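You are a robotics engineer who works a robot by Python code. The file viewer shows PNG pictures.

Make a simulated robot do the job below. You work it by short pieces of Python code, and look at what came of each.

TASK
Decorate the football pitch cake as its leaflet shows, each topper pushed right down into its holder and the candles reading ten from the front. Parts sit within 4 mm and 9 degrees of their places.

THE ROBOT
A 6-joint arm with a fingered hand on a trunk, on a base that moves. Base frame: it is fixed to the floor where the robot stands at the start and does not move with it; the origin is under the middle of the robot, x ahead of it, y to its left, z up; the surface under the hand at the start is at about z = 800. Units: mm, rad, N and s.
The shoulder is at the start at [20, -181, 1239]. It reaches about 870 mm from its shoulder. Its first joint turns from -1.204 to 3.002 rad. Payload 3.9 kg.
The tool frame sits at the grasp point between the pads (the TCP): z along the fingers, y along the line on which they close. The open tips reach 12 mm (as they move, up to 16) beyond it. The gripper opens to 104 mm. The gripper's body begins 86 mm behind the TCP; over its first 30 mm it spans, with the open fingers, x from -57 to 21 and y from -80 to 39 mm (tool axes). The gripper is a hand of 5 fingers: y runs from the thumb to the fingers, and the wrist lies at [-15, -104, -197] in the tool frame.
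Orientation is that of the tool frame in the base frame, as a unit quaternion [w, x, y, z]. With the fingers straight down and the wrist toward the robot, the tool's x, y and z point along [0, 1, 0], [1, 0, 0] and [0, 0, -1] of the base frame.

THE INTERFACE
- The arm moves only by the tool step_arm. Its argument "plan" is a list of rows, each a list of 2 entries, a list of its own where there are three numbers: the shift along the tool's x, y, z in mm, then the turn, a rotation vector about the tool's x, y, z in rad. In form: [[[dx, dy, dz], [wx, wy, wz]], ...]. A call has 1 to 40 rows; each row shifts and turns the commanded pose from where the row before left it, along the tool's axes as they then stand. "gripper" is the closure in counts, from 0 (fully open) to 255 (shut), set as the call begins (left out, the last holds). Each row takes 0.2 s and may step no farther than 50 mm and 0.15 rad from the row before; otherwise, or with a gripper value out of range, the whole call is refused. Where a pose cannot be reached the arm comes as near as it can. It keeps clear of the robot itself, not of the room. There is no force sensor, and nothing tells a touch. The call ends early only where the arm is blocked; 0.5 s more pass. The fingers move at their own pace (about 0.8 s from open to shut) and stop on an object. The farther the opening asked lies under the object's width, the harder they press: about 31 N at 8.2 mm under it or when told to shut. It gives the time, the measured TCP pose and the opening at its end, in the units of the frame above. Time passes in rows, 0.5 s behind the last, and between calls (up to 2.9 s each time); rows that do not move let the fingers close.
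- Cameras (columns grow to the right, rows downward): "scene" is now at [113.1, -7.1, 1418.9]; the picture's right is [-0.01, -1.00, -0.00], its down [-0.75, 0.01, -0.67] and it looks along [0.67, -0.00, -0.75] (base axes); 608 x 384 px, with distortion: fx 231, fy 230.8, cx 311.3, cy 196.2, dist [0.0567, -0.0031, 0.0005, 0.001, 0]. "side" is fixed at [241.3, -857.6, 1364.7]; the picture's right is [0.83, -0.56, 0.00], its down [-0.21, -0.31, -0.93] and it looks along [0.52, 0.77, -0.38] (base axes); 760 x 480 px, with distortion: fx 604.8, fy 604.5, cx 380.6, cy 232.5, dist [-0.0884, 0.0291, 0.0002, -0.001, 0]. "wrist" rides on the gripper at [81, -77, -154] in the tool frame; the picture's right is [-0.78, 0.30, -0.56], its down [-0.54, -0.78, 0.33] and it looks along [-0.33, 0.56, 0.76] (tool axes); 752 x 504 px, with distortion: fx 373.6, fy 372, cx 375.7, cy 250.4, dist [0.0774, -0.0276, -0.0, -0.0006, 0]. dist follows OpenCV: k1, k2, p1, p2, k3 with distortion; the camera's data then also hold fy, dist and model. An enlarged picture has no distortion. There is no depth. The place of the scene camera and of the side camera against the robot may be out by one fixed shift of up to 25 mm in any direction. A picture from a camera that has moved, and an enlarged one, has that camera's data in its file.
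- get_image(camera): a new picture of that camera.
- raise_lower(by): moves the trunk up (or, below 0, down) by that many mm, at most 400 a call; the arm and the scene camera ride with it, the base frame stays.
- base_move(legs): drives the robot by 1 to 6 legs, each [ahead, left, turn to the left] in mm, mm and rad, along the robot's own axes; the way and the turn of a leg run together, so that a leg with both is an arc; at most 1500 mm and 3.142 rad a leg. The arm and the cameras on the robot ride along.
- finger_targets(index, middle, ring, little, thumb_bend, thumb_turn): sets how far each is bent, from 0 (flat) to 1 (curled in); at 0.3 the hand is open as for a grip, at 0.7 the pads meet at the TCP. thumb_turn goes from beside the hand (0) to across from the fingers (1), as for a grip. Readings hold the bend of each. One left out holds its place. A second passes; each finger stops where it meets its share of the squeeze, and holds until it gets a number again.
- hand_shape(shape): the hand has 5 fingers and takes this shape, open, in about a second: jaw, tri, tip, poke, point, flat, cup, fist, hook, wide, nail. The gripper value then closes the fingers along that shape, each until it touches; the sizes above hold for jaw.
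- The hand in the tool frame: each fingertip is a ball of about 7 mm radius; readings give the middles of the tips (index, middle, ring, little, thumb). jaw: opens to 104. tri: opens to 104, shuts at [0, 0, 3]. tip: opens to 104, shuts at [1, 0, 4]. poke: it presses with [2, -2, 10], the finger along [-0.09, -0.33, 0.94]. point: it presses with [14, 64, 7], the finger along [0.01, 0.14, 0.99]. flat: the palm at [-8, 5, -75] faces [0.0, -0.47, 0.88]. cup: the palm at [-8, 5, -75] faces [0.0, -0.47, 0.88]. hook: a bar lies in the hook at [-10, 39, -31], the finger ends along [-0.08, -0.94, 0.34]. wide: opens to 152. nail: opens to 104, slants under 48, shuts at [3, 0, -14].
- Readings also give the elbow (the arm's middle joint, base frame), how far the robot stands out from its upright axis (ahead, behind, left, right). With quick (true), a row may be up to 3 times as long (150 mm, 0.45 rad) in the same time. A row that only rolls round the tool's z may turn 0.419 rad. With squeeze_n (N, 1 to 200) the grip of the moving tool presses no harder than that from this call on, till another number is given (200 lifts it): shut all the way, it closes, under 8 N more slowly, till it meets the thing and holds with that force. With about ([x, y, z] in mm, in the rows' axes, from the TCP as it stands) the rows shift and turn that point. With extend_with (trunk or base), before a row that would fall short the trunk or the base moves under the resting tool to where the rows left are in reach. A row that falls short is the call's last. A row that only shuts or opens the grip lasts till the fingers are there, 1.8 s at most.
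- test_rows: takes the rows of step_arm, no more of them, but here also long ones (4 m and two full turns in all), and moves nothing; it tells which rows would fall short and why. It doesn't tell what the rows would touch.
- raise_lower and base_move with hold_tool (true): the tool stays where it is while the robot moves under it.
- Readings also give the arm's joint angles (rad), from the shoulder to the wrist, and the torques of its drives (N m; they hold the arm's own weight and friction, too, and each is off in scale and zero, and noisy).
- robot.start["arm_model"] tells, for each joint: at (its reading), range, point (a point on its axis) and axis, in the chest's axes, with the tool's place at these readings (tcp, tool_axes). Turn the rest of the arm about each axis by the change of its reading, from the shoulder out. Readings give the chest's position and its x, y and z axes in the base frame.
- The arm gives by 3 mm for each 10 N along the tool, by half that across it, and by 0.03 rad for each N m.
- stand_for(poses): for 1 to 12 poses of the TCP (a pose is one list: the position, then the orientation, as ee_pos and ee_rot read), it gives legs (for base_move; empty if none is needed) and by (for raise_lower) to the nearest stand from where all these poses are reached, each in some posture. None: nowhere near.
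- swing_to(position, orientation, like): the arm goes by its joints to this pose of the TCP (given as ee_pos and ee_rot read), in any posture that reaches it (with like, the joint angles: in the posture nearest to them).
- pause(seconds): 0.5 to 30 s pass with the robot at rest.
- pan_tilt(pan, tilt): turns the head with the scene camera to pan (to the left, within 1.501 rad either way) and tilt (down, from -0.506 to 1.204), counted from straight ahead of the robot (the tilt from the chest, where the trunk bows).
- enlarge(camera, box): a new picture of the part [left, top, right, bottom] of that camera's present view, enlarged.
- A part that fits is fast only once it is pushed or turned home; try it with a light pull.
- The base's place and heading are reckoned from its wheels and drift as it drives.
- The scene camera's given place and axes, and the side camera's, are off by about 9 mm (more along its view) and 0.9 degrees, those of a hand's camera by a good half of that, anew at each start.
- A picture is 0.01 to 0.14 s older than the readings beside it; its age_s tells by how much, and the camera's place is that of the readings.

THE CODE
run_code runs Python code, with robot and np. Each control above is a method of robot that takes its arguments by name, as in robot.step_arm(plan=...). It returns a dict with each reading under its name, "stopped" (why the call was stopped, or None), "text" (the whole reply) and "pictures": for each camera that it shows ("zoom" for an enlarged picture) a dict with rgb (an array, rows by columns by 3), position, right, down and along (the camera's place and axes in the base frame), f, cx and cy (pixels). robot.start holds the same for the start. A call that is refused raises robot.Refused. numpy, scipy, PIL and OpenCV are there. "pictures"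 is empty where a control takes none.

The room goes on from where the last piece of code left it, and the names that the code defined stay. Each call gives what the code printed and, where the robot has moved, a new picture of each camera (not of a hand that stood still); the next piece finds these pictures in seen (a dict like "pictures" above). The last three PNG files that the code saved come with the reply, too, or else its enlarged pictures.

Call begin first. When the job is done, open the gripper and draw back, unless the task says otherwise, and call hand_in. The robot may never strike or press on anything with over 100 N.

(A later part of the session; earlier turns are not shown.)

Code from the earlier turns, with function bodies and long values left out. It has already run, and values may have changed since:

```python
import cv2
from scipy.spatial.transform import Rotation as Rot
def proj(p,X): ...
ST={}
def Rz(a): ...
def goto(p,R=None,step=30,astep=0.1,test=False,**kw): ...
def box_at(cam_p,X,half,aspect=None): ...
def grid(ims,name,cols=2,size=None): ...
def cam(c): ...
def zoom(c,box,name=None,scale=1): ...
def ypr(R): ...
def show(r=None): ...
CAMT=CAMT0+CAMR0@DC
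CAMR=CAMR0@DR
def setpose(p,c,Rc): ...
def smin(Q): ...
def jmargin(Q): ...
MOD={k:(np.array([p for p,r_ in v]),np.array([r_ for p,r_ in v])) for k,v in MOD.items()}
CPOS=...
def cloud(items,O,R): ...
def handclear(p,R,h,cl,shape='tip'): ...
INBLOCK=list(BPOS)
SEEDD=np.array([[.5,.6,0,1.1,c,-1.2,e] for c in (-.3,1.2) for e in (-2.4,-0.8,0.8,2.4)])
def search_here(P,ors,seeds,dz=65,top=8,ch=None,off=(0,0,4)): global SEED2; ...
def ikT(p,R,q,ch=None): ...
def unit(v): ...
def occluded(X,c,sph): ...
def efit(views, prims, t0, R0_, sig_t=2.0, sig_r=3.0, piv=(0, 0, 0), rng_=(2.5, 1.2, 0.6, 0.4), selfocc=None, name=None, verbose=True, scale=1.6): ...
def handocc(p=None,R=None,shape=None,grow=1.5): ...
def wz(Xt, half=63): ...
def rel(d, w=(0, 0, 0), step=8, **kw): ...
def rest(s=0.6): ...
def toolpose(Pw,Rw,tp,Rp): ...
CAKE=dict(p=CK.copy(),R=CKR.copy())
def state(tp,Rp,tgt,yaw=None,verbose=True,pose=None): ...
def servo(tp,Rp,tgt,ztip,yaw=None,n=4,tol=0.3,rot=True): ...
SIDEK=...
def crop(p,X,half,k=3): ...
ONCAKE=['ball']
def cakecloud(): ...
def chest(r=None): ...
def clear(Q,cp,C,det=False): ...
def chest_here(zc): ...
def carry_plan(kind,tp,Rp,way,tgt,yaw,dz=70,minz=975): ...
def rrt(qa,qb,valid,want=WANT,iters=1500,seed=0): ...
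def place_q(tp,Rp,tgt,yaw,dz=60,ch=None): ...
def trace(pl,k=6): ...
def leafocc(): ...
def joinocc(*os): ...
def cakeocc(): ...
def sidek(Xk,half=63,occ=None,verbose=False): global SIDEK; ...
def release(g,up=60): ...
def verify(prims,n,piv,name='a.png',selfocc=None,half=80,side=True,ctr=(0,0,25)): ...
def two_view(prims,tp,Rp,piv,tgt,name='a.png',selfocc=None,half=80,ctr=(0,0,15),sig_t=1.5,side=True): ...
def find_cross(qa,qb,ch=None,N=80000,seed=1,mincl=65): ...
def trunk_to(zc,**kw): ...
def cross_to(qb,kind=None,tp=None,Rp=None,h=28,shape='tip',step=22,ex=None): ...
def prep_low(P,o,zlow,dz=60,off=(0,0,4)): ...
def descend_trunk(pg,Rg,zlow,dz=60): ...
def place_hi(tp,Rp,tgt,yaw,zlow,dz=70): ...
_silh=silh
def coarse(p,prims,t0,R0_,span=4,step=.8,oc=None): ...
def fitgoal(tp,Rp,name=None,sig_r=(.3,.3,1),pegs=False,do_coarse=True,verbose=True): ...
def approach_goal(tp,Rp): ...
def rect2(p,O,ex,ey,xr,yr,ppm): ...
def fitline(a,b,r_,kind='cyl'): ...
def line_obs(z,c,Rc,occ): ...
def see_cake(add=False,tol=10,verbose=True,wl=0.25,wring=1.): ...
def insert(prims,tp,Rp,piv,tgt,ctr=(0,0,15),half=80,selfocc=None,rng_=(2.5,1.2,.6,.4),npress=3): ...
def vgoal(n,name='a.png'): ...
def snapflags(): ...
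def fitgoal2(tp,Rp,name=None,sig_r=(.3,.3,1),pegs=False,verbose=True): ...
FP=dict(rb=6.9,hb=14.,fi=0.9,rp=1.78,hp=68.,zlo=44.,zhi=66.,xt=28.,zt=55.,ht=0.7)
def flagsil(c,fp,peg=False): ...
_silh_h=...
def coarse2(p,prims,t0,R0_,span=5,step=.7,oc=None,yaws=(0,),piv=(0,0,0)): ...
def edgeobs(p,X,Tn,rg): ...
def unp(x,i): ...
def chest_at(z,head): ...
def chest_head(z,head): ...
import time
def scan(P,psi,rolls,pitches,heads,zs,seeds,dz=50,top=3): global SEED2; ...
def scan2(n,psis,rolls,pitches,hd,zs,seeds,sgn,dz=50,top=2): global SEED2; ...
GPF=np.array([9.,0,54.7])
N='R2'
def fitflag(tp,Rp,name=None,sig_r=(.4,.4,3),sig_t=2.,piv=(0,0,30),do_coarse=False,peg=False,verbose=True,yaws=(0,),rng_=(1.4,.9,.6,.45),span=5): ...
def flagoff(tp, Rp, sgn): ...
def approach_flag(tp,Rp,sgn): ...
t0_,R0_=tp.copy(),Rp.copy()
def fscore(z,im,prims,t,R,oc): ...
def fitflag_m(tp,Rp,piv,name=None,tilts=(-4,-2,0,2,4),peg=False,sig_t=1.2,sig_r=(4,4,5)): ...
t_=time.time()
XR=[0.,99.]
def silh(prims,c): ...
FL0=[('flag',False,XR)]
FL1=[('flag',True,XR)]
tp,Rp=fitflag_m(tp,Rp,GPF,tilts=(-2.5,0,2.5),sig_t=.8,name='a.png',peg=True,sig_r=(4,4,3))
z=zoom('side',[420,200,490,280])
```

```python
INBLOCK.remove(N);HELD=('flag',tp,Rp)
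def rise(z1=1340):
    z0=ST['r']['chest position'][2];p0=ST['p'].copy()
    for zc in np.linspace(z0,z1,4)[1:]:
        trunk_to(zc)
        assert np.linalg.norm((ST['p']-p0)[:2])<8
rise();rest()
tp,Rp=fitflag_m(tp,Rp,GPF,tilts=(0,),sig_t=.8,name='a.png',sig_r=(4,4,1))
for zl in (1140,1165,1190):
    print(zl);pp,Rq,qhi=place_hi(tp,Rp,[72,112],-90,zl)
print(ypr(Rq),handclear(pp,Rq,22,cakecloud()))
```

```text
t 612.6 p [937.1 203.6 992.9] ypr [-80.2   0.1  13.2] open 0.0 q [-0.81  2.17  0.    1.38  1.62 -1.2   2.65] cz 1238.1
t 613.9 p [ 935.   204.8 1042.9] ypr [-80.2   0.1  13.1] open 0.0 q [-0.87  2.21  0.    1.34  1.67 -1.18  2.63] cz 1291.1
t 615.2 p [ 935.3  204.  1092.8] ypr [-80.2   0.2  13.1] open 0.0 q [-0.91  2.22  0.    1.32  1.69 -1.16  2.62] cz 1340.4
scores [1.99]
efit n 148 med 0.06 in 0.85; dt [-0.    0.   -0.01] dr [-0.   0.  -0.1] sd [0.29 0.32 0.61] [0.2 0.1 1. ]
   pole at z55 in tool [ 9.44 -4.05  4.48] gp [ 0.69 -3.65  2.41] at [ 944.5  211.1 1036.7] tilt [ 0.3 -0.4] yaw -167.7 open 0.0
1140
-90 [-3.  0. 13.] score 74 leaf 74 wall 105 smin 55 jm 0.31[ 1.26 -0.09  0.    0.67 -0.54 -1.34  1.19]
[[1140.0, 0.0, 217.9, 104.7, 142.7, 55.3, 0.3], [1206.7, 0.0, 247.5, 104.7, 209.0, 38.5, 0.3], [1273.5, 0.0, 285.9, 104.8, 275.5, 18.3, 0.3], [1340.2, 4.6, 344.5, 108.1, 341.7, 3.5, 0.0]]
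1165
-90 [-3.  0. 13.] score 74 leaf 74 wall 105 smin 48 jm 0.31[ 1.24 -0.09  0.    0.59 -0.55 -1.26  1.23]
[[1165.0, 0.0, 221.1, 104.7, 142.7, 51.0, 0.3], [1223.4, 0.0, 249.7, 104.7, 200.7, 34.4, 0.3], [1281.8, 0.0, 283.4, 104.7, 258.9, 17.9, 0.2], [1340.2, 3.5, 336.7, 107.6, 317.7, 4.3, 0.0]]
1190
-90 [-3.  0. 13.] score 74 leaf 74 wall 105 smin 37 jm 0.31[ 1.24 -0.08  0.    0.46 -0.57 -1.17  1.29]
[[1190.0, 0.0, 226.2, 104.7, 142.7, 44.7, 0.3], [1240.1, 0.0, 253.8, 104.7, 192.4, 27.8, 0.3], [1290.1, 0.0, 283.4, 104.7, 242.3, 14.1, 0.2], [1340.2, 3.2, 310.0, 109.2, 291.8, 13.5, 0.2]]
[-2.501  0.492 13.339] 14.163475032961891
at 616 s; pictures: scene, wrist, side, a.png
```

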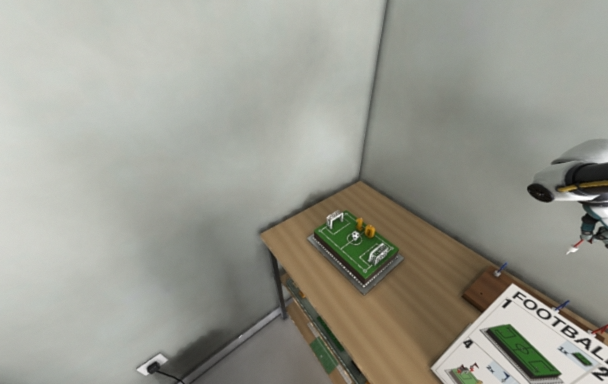

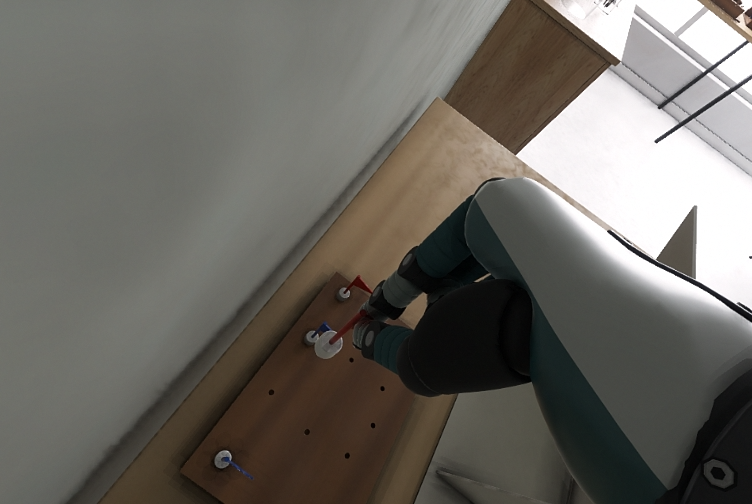

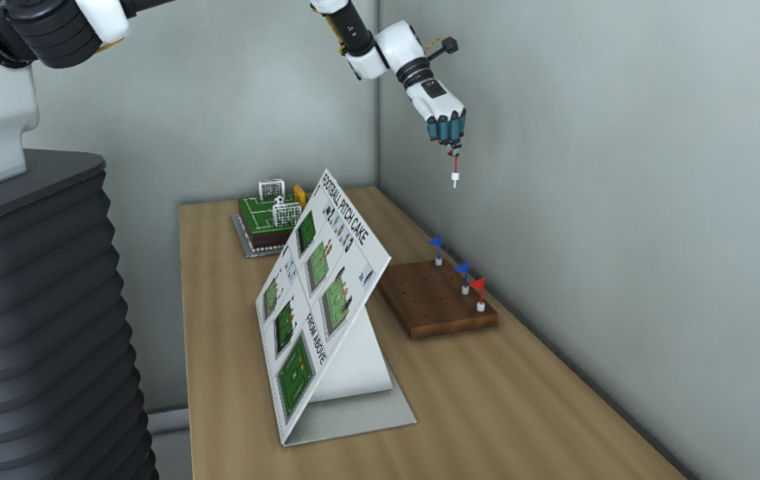

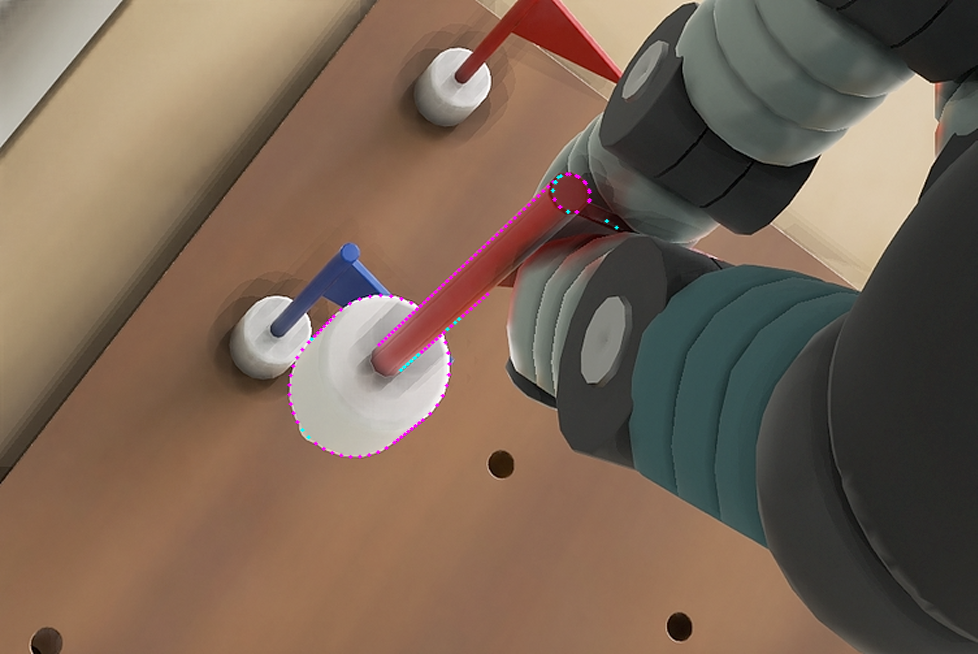

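```python
ZL=1150;pp,Rq,_=place_hi(tp,Rp,[72,112],-90,ZL)
pm=np.array([700,660,1250.]);b=search_here(pm,[tuple(ypr(Rq))],SEEDD,dz=0,top=1,off=(0,0,0));qm=b[0][1]
q=qm;rows=[]
for zc in np.linspace(1340,ZL,5):
    c_=chest_here(zc);q,e=ikT(pm+[0,0,zc-1340],Rq,q,c_);rows.append([zc,e,*[float(a[0]) for a in clear(q[None],*c_,True)],smin(q[None])[0],jmargin(q[None])[0]])
print(np.array(rows).round(2))
```

```text
-90 [-3.  0. 13.] score 74 leaf 74 wall 105 smin 53 jm 0.31[ 1.25 -0.09  0.    0.64 -0.54 -1.31  1.21]
[[1150.0, 0.0, 219.0, 104.7, 142.7, 53.8, 0.3], [1213.4, 0.0, 248.2, 104.7, 205.7, 37.1, 0.3], [1276.8, 0.0, 284.7, 104.8, 268.9, 18.5, 0.3], [1340.2, 4.0, 341.5, 107.8, 331.8, 4.0, 0.0]]
(np.float64(-2.501269365889747), np.float64(0.49175883112753693), np.float64(13.339468222450394)) score 108 leaf 282 wall 200 smin 101 jm 0.22 [ 1.13 -0.1   0.    1.21 -0.54 -1.79  0.93]
[[1340.      0.    281.69  200.41  307.63  100.7     0.22]
 [1292.5     0.    261.1   200.41  264.38  102.7     0.2 ]
 [1245.      0.    241.57  200.41  223.86  104.62    0.19]
 [1197.5     0.    223.71  200.42  181.74  108.13    0.16]
 [1150.      0.    208.35  200.42  135.45  111.58    0.14]]
at 616 s; pictures: none, as the robot has not moved
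```

```python
ok=cross_to(qm,'flag',tp,Rp,h=8,step=18);print(ok);show()
if ok:
    ok=descend_trunk(pm+[0,0,ZL-1340],Rq,ZL,dz=0);rest()
    tp,Rp=fitflag_m(tp,Rp,GPF,tilts=(-2,0,2),sig_t=.8,name='a.png',sig_r=(4,4,1));HELD=('flag',tp,Rp)
    pose=see_cake()
```

```text
54744 15038 690
path n 15 min leaf/wall/hand/smin/jm/down [166.1   30.41  70.    21.48   0.3    0.97] ends [162.   29.5  70.   47.3   0.2   1. ] [194.7  65.4  70.   21.5   0.6   1. ]
path n 20 min leaf/wall/hand/smin/jm/down [66.12 86.89 70.   38.27  0.22  0.93] ends [80.9 87.  70.  32.3  0.3  0.9] [277.6 200.9  70.  100.7   0.2   1. ]
t 621.8 p [ 913.4  288.5 1175.3] ypr [-32.4   1.5  20.7] open 0.0 q [ 0.36  1.09  0.    1.68  0.42 -1.66  1.6 ] cz 1338.3
path n 20 min leaf/wall/hand/smin/jm/down [65.27 86.11 70.   36.84  0.22  0.93] ends [82.  86.3 70.  30.7  0.3  0.9] [277.  201.6  70.  100.7   0.2   1. ]
True
t 629.3 p [ 702.7  657.3 1245.3] ypr [-2.4  0.2 13.3] open 0.0 q [ 1.12 -0.09  0.    1.23 -0.54 -1.8   0.92] cz 1339.6
t 631.6 p [ 699.2  661.7 1189.8] ypr [-2.6  0.4 13.9] open 0.0 q [ 1.14 -0.11  0.    1.25 -0.55 -1.81  0.92] cz 1275.7
t 633.0 p [ 698.6  661.3 1128.3] ypr [-2.6  0.4 13.9] open 0.0 q [ 1.16 -0.11  0.    1.3  -0.56 -1.84  0.9 ] cz 1213.9
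t 634.4 p [ 698.6  661.6 1064.1] ypr [-2.4  0.7 13.6] open 0.0 q [ 1.2  -0.12  0.    1.37 -0.58 -1.88  0.86] cz 1147.2
scores [2.07, 2.06, 2.06, 2.06, 2.06, 2.06]
efit n 137 med 0.04 in 0.88; dt [ 0.11 -0.12 -0.21] dr [ 0. -0.  0.] sd [0.3  0.34 0.63] [0.2 0.1 1. ]
   pole at z55 in tool [ 9.96 -4.78  4.58] gp [ 1.25 -4.36  2.32] at [ 693.9  670.7 1005.8] tilt [1.5 1.1] yaw -89.8 open 0.0
holders ['FL', 'BL'] lines 520 rms 0.09 tool [ 20.6    8.53 206.04] cake at [679.1 652.2 856.7] drot [-0.12 -0.01 -0.07]
at 635 s; pictures: scene, wrist, side, a.png
```

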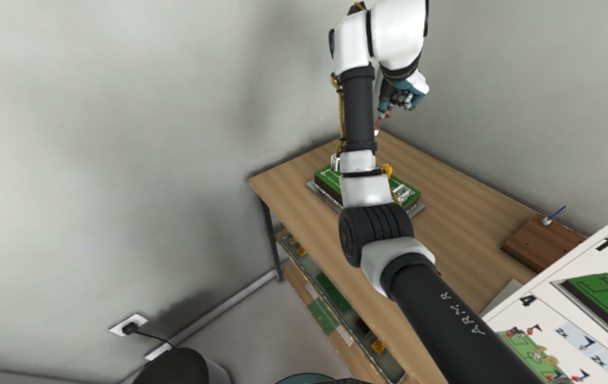

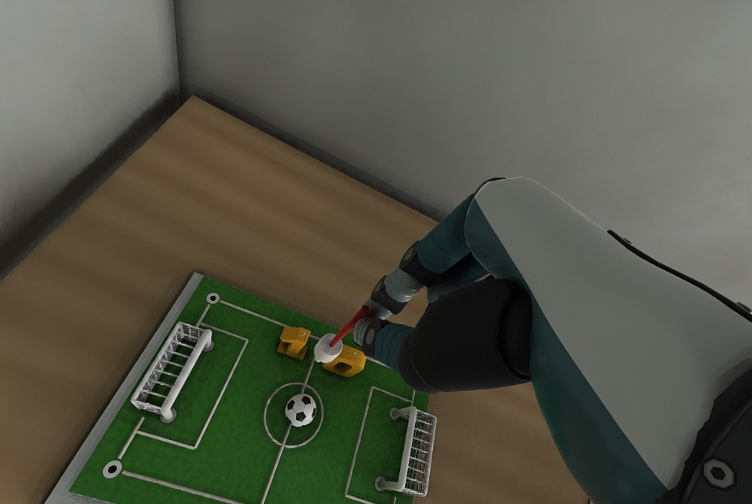

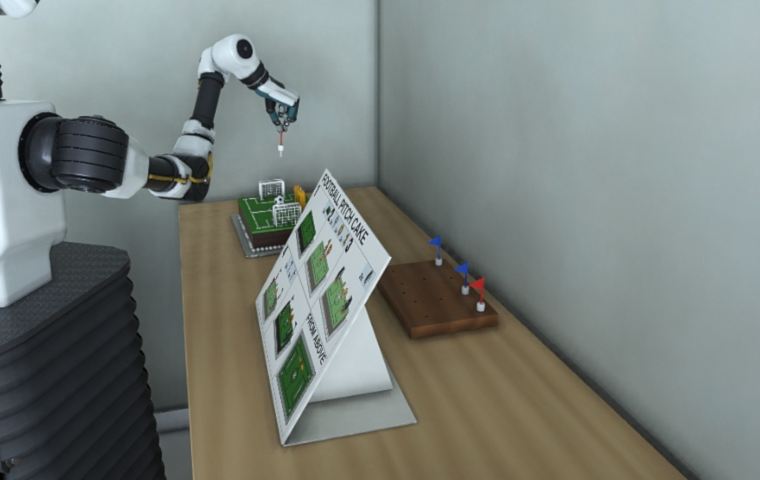

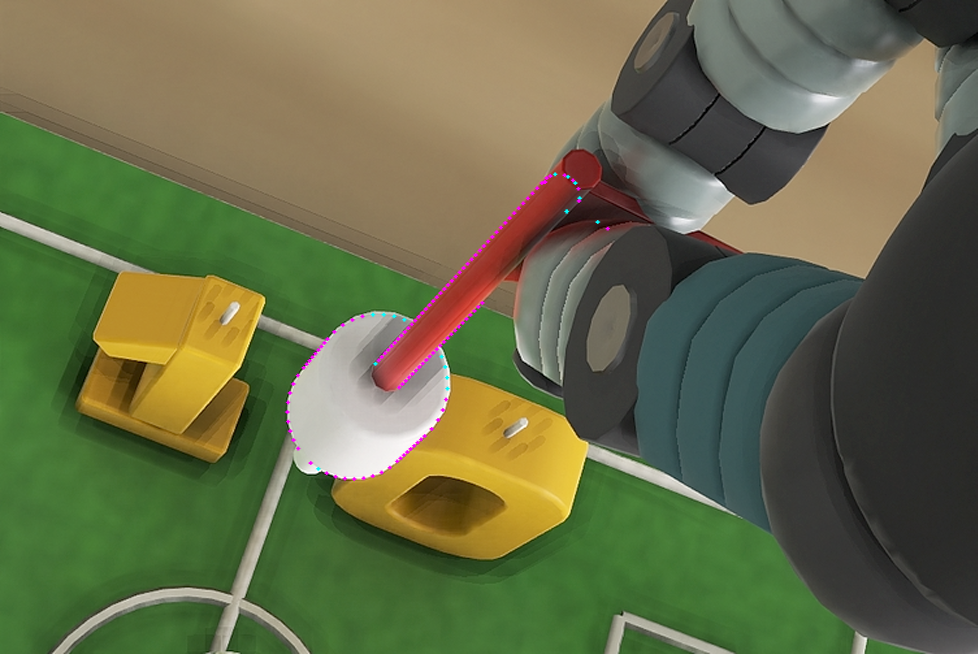

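```python
def flag_best(z,oc,tp,Rp,pr,tilts=(-3,0,3),pivs=((0,0,7),),sig_t=1.2,sig_r=(4,4,1)):
    im=np.sqrt(cv2.GaussianBlur(z['rgb'].astype(np.float32),(0,0),1.)+8);res=[]
    for piv in pivs:
        piv=np.array(piv,float)
        for a in tilts:
            for b in tilts:
                R=Rp@Rot.from_rotvec(np.radians([a,b,0])).as_matrix();t=tp+Rp@piv-R@piv
                try: t,R=efit([(z,oc)],pr,t,R,sig_t=sig_t,sig_r=sig_r,piv=piv,rng_=(1.6,1.,.6),verbose=False)
                except Exception as e: continue
                res.append((fscore(z,im,pr,t,R,oc),t,R))
    res.sort(key=lambda r:-r[0]);return res
def fitflag_m(tp,Rp,pivs=((0,0,7),),name=None,tilts=(-3,0,3),peg=False,sig_t=1.2,sig_r=(4,4,1),verbose=True):
    z=wz(tp+Rp@[5,0,32],85);oc=handocc(grow=-1.);pr=FL1 if peg else FL0
    res=flag_best(z,oc,tp,Rp,pr,tilts,pivs,sig_t,sig_r);_,t,R=res[0]
    if verbose: print('scores',[round(float(r[0]),2) for r in res[:6]])
    t1,R1=efit([(z,oc)],pr,t,R,sig_t=sig_t,sig_r=sig_r,piv=[0,0,30],rng_=(.6,.45),name=name,scale=1.3,verbose=verbose)
    Rw=ST['R']@R1
    if verbose: print('   pole at z55 in tool',(t1+R1@[0,0,GPF[2]]).round(2),'gp',(t1+R1@GPF).round(2),'at',(ST['p']+ST['R']@t1).round(1),'tilt',np.degrees(Rw[:2,2]).round(1),'yaw %.1f'%np.degrees(np.arctan2(Rw[1,0],Rw[0,0])),'open',ST['r']['opening'])
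    return t1,R1
XR[:]=[0,8]
t1,R1=fitflag_m(tp,Rp,tilts=(-4,-2,0,2,4),name='a.png',sig_r=(4,4,4))
print(np.array(ST['r']['fingertips'])[[0,4]].tolist())
z=zoom('side',[250,100,315,165]);grid([z['rgb']],'b.png',1)
```

```text
scores [2.25, 2.24, 2.24, 2.24, 2.24, 2.24]
efit n 148 med 0.04 in 0.93; dt [ 0.15 -0.14 -0.33] dr [ 0.1 -0.  -0.2] sd [0.37 0.34 0.82] [0.2 0.1 2.2]
   pole at z55 in tool [ 9.46 -2.89  3.66] gp [ 0.72 -2.58  1.54] at [ 693.5  670.8 1006.7] tilt [3.9 0.1] yaw -90.5 open 0.0
[[1.7, 3.1, 4.2], [0.7, -7.2, 4.0]]
at 635 s; pictures: a.png, b.png
```

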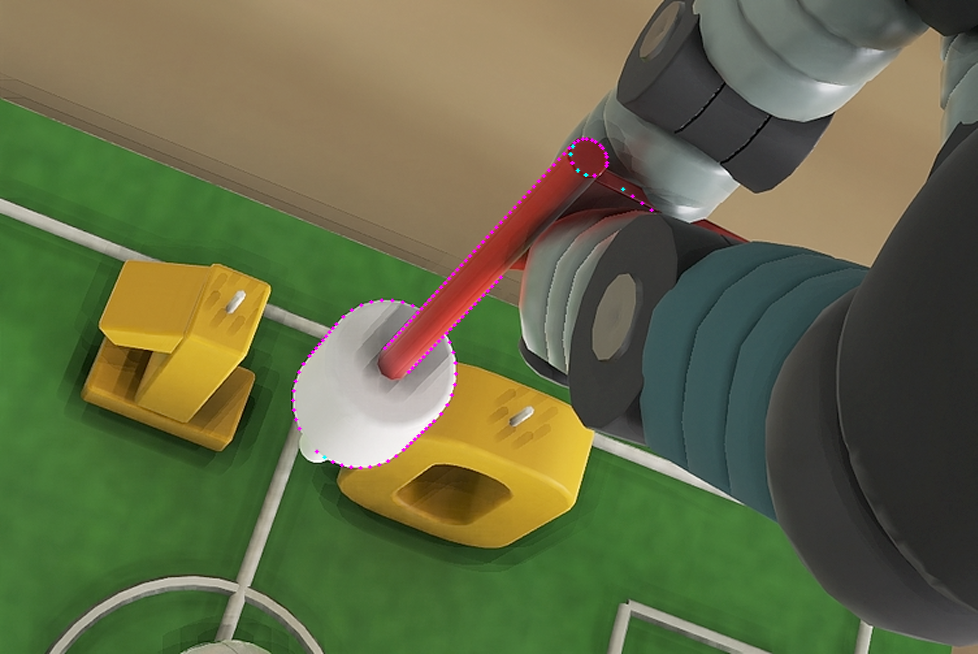

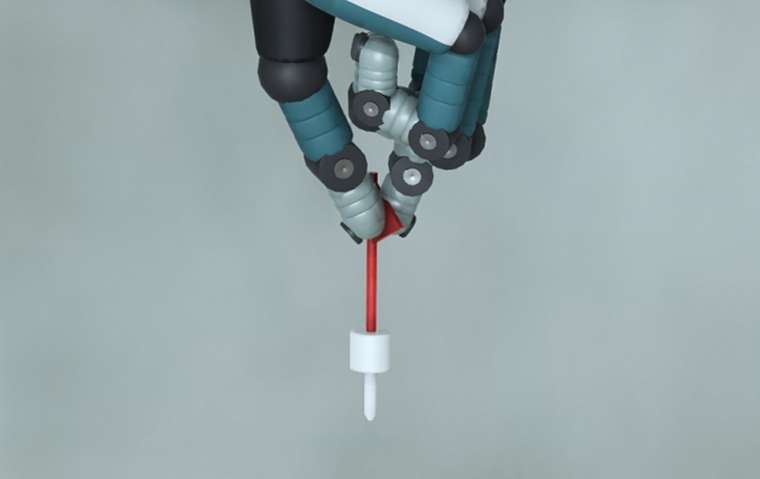

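```python
XS=[12.,99.]
def silh(prims,c):
    if prims[0][0]=='flag':
        far=np.linalg.norm(c)>600
        P,Tn,k=flagsil(c,FP,prims[0][1] or (far and PEGS))
        if len(prims[0])>2:
            xr=XS if far else prims[0][2];pen=np.arange(len(P))>=len(P)-44;k&=~(pen&((P[:,0]<xr[0])|(P[:,0]>xr[1])))
        if far: return P[k],Tn[k]
        P2,T2=_silh([('circ',[0,0,FP['hp']-.05],FP['rp']-.1,1)]*2+[('circ',[0,0,FP['hp']-.1],FP['rp']-.03,-1)],c)
        return np.vstack([P[k],P2]),np.vstack([Tn[k],T2])
    return _silh_h(prims,c)
PEGS=True
def flag2(tp,Rp,tgt,name='a.png',tilts=(-3,0,3),side=True):
    global HELD
    tp,Rp=fitflag_m(tp,Rp,tilts=tilts,verbose=False)
    if HELD: HELD=('flag',tp,Rp)
    pt,Rt=see_cake(verbose=False);z=wz(tp+Rp@[5,0,32],85);zc=setpose(z,pt+Rt@CAMT,Rt@CAMR);views=[(zc,handocc(pt,Rt,grow=-1))]
    X=pt+Rt@(tp+Rp@[0,0,26])
    if side:
        ho=handocc(pt,Rt);own=((MOD['flag'][0]@Rp.T+tp)@Rt.T+pt,MOD['flag'][1]+2)
        views.append((crop(sidek(X*[.7,.7,.6],occ=joinocc(ho,own)),X,120,2.1),joinocc(handocc(pt,Rt,grow=-3.5),leafocc(),cakeocc())))
    tk,Rk=efit(views,FL0,pt+Rt@tp,Rt@Rp,sig_t=1.2,sig_r=[3,3,8],piv=[0,0,30],name=name,scale=1.0,rng_=(1.3,1.,.6,.45),verbose=bool(name))
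    tp,Rp=Rt.T@(tk-pt),Rt.T@Rk;state(tp,Rp,tgt,pose=(pt,Rt))
    if HELD: HELD=('flag',tp,Rp)
    return tp,Rp
tp,Rp=t1,R1;HELD=('flag',tp,Rp);TG=[72,112]
pp,Rq=toolpose(CAKE['p']+CAKE['R']@np.r_[TG,0],Rz(np.radians(-90)),tp,Rp)
q,e=ikT(pp+[0,0,75],Rq,ST['q']);q0_,e0=ikT(pp,Rq,q);print(ypr(Rq),e,e0,q.round(2),smin(np.array([q,q0_])),jmargin(np.array([q,q0_])),clear(np.array([q,q0_]),*chest(),True),handclear(pp,Rq,16,cakecloud()))
goto(pp+[0,0,130],Rq,15);goto(pp+[0,0,65],Rq,12);rest();show()
tp,Rp=flag2(tp,Rp,TG)
```

```text
[-1.996  4.496 13.779] 0.0424969880105025 0.0008442333490572999 [ 1.3  -0.1   0.    0.77 -0.58 -1.42  1.12] [65.53  64.978] [0.3   0.302] (array([218.818, 199.162]), array([106.244, 106.202]), array([144.059,  70.689])) 16.92458727858079
t 639.3 p [751.7 756.3 980.4] ypr [-1.9  4.4 13.6] open 0.0 q [ 1.3  -0.11  0.    0.76 -0.59 -1.41  1.13] cz 1148.2
efit n 137 med 0.09 in 0.72; efit n 138 med 0.05 in 0.87; dt [ 1.27 -0.57 -1.42] dr [-0.3  0.  -3.8] sd [0.05 0.04 0.1 ] [0.1 0.1 0.5]
tip [ 0.72  1.31 47.49] seat [ 0.7   1.34 65.49] tilt [-0.1  0.1] yaw -94.0
at 639 s; pictures: scene, wrist, side, a.png
```

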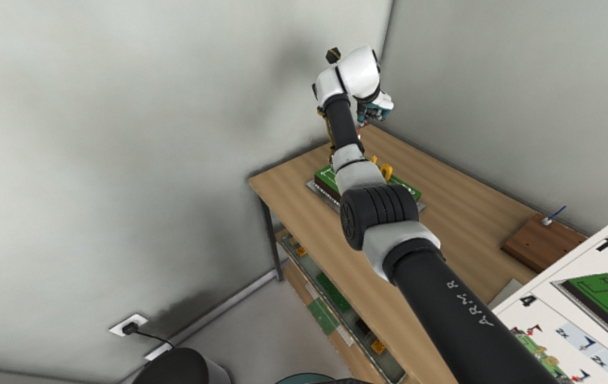

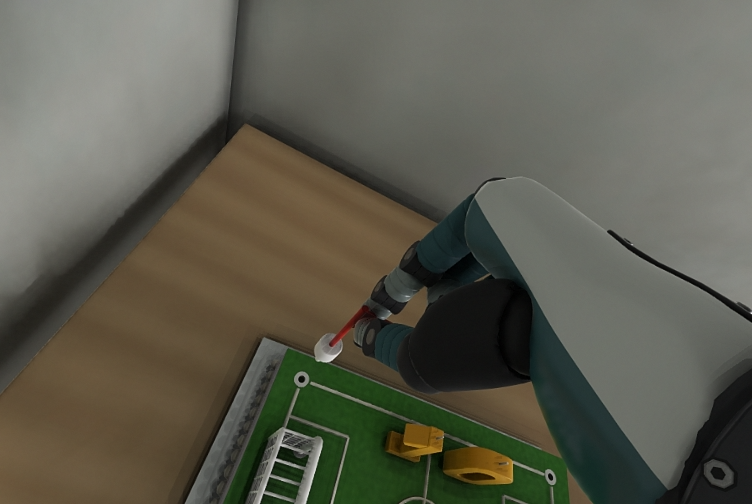

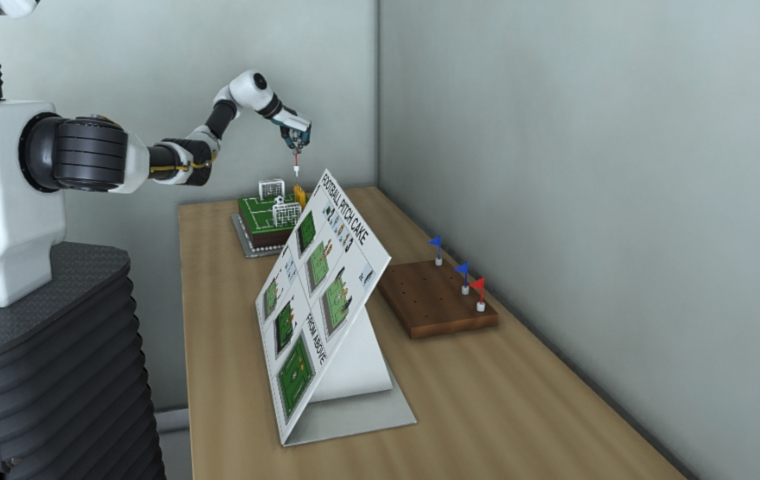

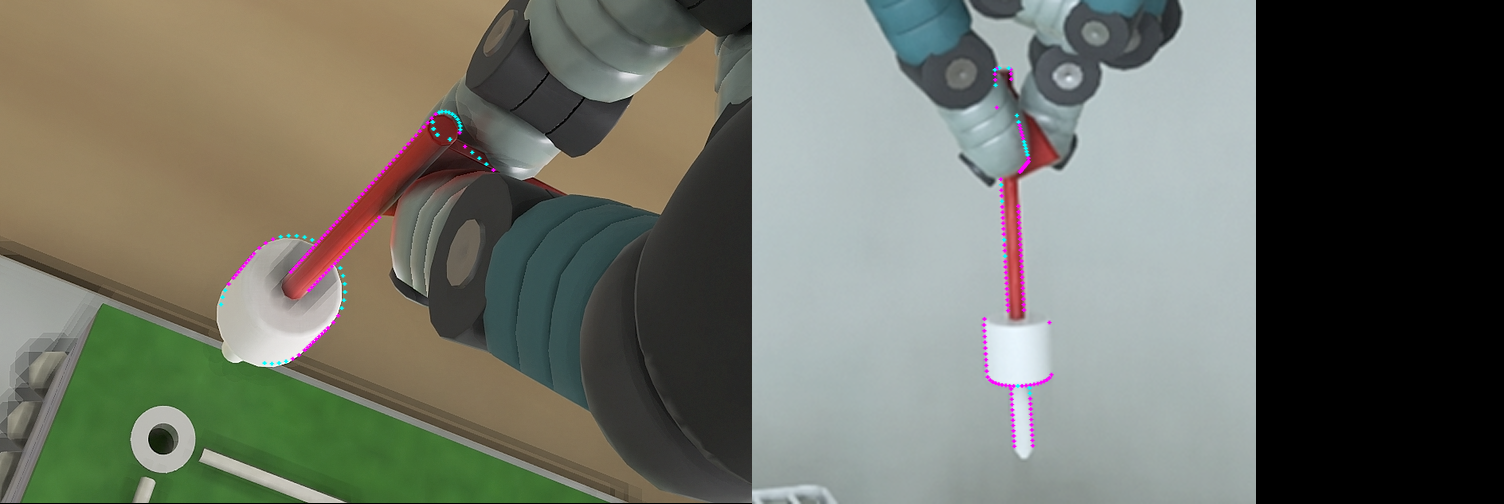

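```python
def tipyaw(tp,Rp,col='r',name='a.png'):
    pt,Rt=see_cake(verbose=False);t=pt+Rt@tp;R=Rt@Rp;X=t+R@[0,0,45]
    z=crop(setpose(zoom('side',box_at(setpose(cam('side'),*SIDEK),X,63)),*SIDEK),X,80,5)
    im=z['rgb'].astype(float);m=(im[...,0]-np.maximum(im[...,1],im[...,2])) if col=='r' else (im[...,2]-np.maximum(im[...,0],im[...,1]))
    out=z['rgb'].copy()
    # pole offset
    offs=[]
    for zz in np.arange(20,38,2.):
        u=proj(z,t+R@[0,0,zz])[0];row=np.clip(m[int(u[1]),int(u[0])-45:int(u[0])+46]-15,0,None);offs.append((row*np.arange(-45,46)).sum()/row.sum()+int(u[0])-u[0])
    off=np.array([np.median(offs),0]);print('pole offset px',off[0].round(1))
    for a in range(-30,31,5):
        u=proj(z,t+R@Rz(np.radians(a))@[FP['xt'],0,FP['zt']])[0]+off;cv2.circle(out,(int(round(u[0])),int(round(u[1]))),2,(0,255,0) if a else (255,255,0),-1)
    grid([out],name,1);print('model yaw %.1f'%np.degrees(np.arctan2(R[1,0],R[0,0])),'view az',np.degrees(np.arctan2(*(z['position']-t)[1::-1])).round(1))
tp,Rp=fitflag_m(tp,Rp,tilts=(-2,0,2));tipyaw(tp,Rp)
```

```text
scores [2.25, 2.25, 2.25, 2.13, 2.13, 2.11]
efit n 148 med 0.04 in 0.91; dt [ 0.15 -0.14 -0.34] dr [ 0.1 -0.   0.1] sd [0.37 0.35 0.83] [0.2 0.1 1. ]
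   pole at z55 in tool [ 9.3  -2.6   4.17] gp [ 0.57 -2.85  2.01] at [749.5 766.3 923.6] tilt [0.  0.1] yaw -93.6 open 0.0
pole offset px 13.6
model yaw -93.8 view az -101.6
at 639 s; pictures: a.png
```

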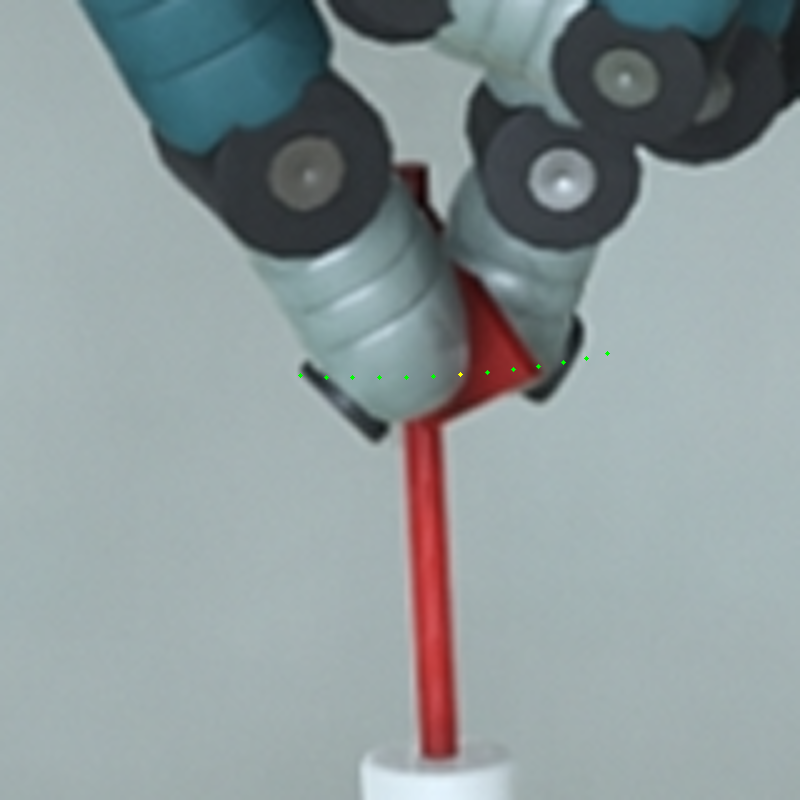

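```python
Rp=Rp@Rz(np.radians(13.5));HELD=('flag',tp,Rp);XR[:]=[0,0]
pp,Rq=toolpose(CAKE['p']+CAKE['R']@np.r_[TG,0],Rz(np.radians(-90)),tp,Rp)
q,e=ikT(pp+[0,0,60],Rq,ST['q']);q0_,e0=ikT(pp,Rq,q);print(ypr(Rq),e,e0,q.round(2),smin(np.array([q,q0_])),jmargin(np.array([q,q0_])),clear(np.array([q,q0_]),*chest(),True),handclear(pp,Rq,16,cakecloud()))
goto(pp+[0,0,60],Rq,8);rest();tp,Rp=fitflag_m(tp,Rp,tilts=(-3,0,3),sig_r=(4,4,.3));HELD=('flag',tp,Rp)
pt,Rt=servo(tp,Rp,TG,20.,yaw=-90,n=1)
tp,Rp=fitflag_m(tp,Rp,tilts=(-3,0,3),sig_r=(4,4,.3),name='b.png');HELD=('flag',tp,Rp);s=state(tp,Rp,TG)
tipyaw(tp,Rp)
```

```text
[-11.844   4.44   13.768] 0.0005642150759112663 0.0008812771825688982 [ 1.34 -0.13  0.    0.62 -0.68 -1.43  1.34] [52.106 50.282] [0.274 0.276] (array([229.354, 214.859]), array([90.009, 90.006]), array([132.552,  75.353])) 16.573869489348922
scores [2.27, 2.27, 2.16, 2.16, 2.13, 2.11]
efit n 144 med 0.04 in 0.94; dt [ 0.09 -0.08 -0.2 ] dr [ 0. -0. -0.] sd [0.37 0.34 0.82] [0.2 0.1 0.3]
   pole at z55 in tool [ 9.55 -2.86  3.69] gp [ 0.97 -1.02  1.72] at [751.2 766.1 917.4] tilt [-0.4 -0.2] yaw -89.9 open 0.0
tip [ 0.75  1.44 41.86] seat [ 0.59  1.42 59.86] tilt [-0.5 -0. ] yaw -90.1
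tip [ 0.42 -0.71 19.15] seat [ 0.27 -0.74 37.15] tilt [-0.5 -0.1] yaw -90.1
scores [2.27, 2.27, 2.16, 2.15, 2.14, 2.14]
efit n 143 med 0.04 in 0.94; dt [ 0.04 -0.04 -0.1 ] dr [ 0. -0. -0.] sd [0.37 0.34 0.82] [0.2 0.1 0.3]
   pole at z55 in tool [ 9.66 -2.99  3.45] gp [ 1.07 -1.14  1.48] at [750.6 765.5 894.5] tilt [-0.4 -0.1] yaw -89.9 open 0.0
tip [ 0.36 -0.67 19.36] seat [ 0.19 -0.68 37.36] tilt [-0.5 -0. ] yaw -90.1
pole offset px 14.7
model yaw -90.1 view az -101.7
at 642 s; pictures: scene, wrist, side, b.png, a.png
```

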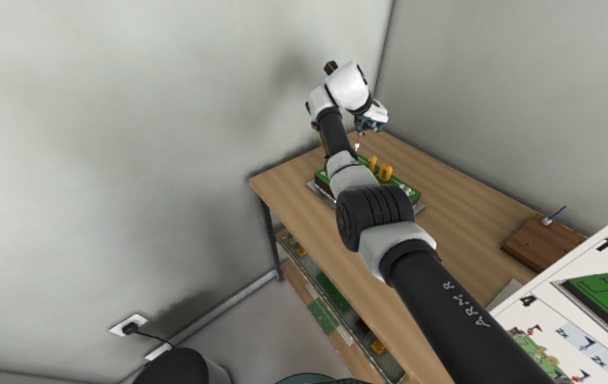

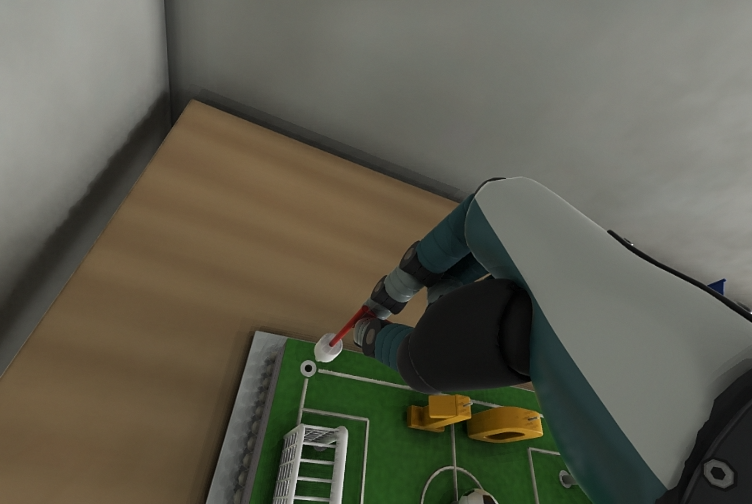

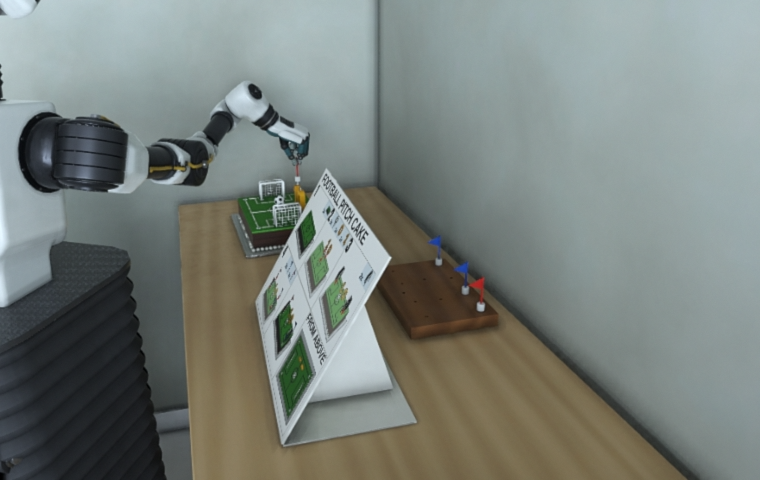

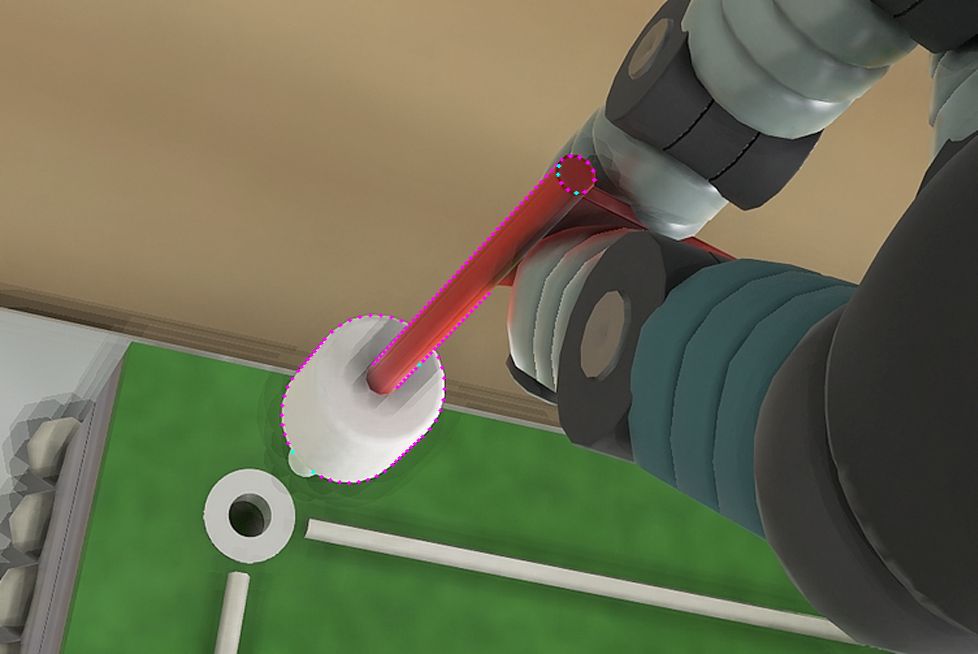

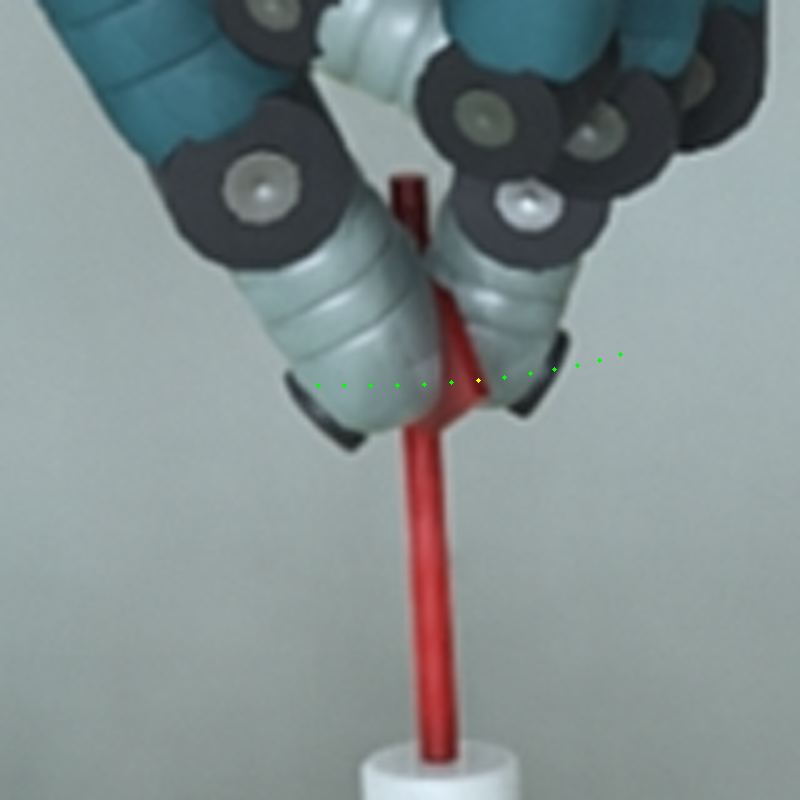

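```python
def sidereg(X,goal='gL',half=63,name=None):
    # register the side zoom on a placed goal's frame
    global SIDEK
    k,x_,y_,a=CPOS[goal];O=np.array([x_-0.42,y_,-0.3]);Rw=Rz(np.radians(a))
    z=setpose(zoom('side',box_at(setpose(cam('side'),*SIDEK),X,half)),*SIDEK)
    pr=[('cyl',[0,-26,44],[0,26,44],3.0),('cyl',[0,-30,2],[0,-30,38],3.0),('cyl',[0,30,2],[0,30,38],3.0)]
    ex=[n for n in ONCAKE if n!=goal];cl=cloud([CPOS[n] for n in ex],np.zeros(3),np.eye(3))
    t,R=efit([(z,joinocc(leafocc(),(cl[0],cl[1]+1)))],pr,O,Rw,sig_t=[2,.05,2],sig_r=[.01,.01,.01],rng_=(2,1.2,.8),name=name,scale=1.2,verbose=True)
    SIDEK=(SIDEK[0]-(t-O),SIDEK[1]);return setpose(z,*SIDEK)
zs=sidereg(np.array([25,104,50.]),name='a.png')
tipyaw(tp,Rp,name='b.png')
```

```text
efit n 209 med 0.10 in 0.81; dt [ 0.27 -0.   -0.12] dr [0. 0. 0.] sd [0.04 0.05 0.04] [0. 0. 0.]
pole offset px 11.6
model yaw -90.1 view az -101.7
at 642 s; pictures: a.png, b.png
```

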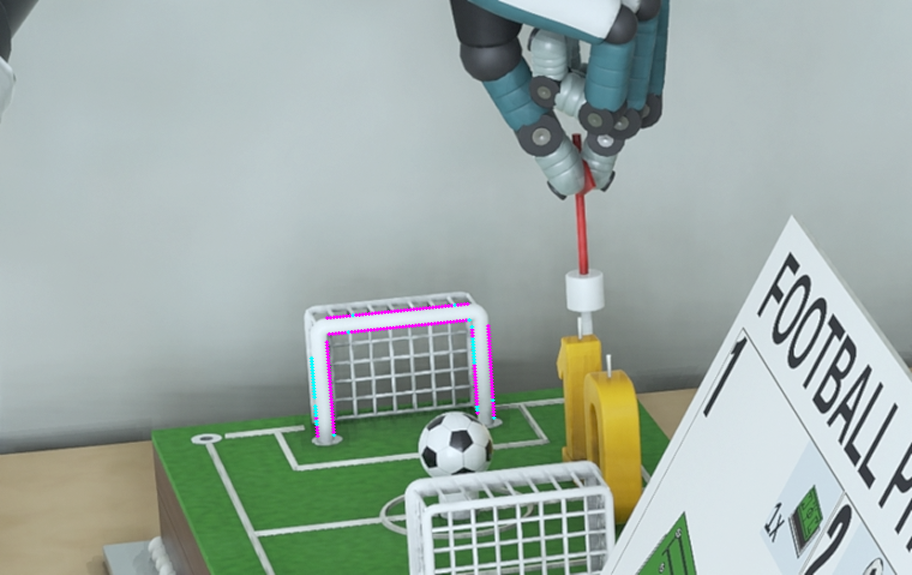

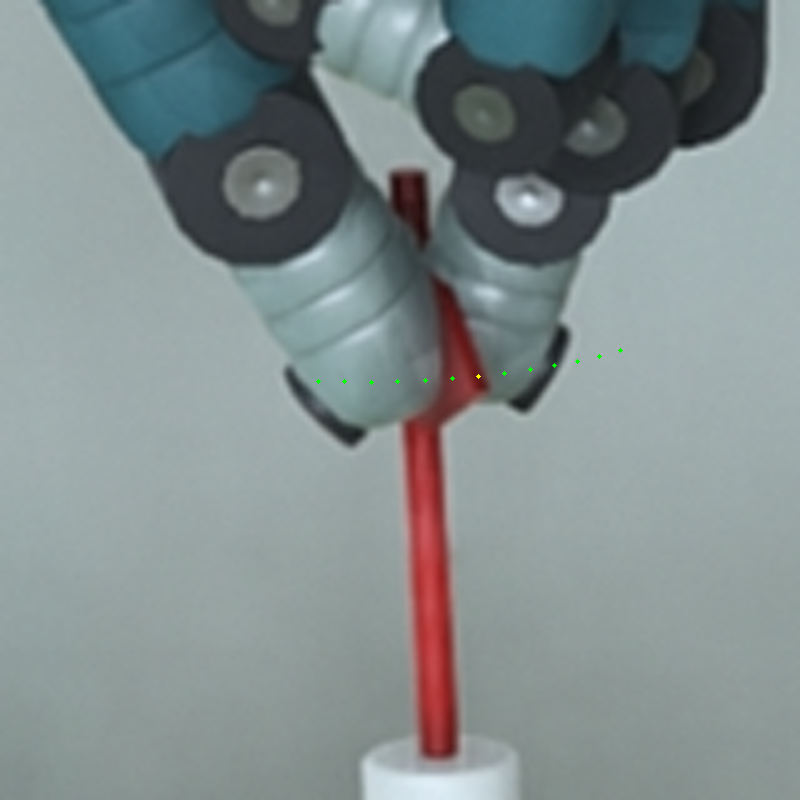

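```python
XS[:]=[99,99]
def flag2(tp,Rp,tgt,name='a.png',tilts=(-3,0,3),side=True):
    global HELD
    t0=tp+Rp@GPF
    tp,Rp=fitflag_m(tp,Rp,tilts=tilts,verbose=False,sig_r=(4,4,.2),sig_t=.6)
    if HELD: HELD=('flag',tp,Rp)
    pt,Rt=see_cake(verbose=False);z=wz(tp+Rp@[5,0,32],85);zc=setpose(z,pt+Rt@CAMT,Rt@CAMR);views=[(zc,handocc(pt,Rt,grow=-1))]
    X=pt+Rt@(tp+Rp@[0,0,26])
    if side:
        views.append((crop(setpose(zoom('side',box_at(setpose(cam('side'),*SIDEK),X,63)),*SIDEK),X,120,2.1),joinocc(handocc(pt,Rt,grow=0),leafocc(),cakeocc())))
    tk,Rk=efit(views,FL0,pt+Rt@tp,Rt@Rp,sig_t=1.5,sig_r=[3,3,.2],piv=[0,0,30],name=name,scale=1.0,rng_=(1.6,1.2,.8,.6,.45),verbose=bool(name))
    tp,Rp=Rt.T@(tk-pt),Rt.T@Rk;state(tp,Rp,tgt,pose=(pt,Rt));print('   gp in tool',(tp+Rp@GPF).round(2))
    if HELD: HELD=('flag',tp,Rp)
    return tp,Rp
ray=unit(tp+Rp@[0,0,30]-CAMT);tp=tp+1.5*ray
tp,Rp=flag2(tp,Rp,TG,name=None)
pt,Rt=servo(tp,Rp,TG,4.,yaw=-90,n=3)
tp,Rp=flag2(tp,Rp,TG)
```

```text
tip [ 0.96 -1.06 17.63] seat [ 0.91 -1.14 35.63] tilt [-0.2 -0.3] yaw -90.1
   gp in tool [ 0.19 -0.13  3.21]
tip [ 0.95 -1.05 17.66] seat [ 0.89 -1.14 35.66] tilt [-0.2 -0.3] yaw -90.1
tip [-0.58 -0.67  4.14] seat [-0.63 -0.75 22.14] tilt [-0.2 -0.3] yaw -90.1
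tip [0.31 0.76 4.16] seat [ 0.29  0.66 22.16] tilt [-0.1 -0.3] yaw -90.1
tip [ 0.04 -0.92  3.98] seat [-0.   -1.   21.98] tilt [-0.1 -0.3] yaw -90.1
efit n 144 med 0.04 in 0.94; efit n 87 med 0.06 in 0.95; dt [ 0.62 -0.39 -1.36] dr [-0.3  0.2 -0. ] sd [0.04 0.04 0.1 ] [0.1 0.1 0.2]
tip [ 2.46 -2.53  3.32] seat [ 1.66 -2.24 21.3 ] tilt [-2.6  0.9] yaw -90.1
   gp in tool [-0.15 -0.79  3.65]
at 647 s; pictures: scene, wrist, side, a.png
```

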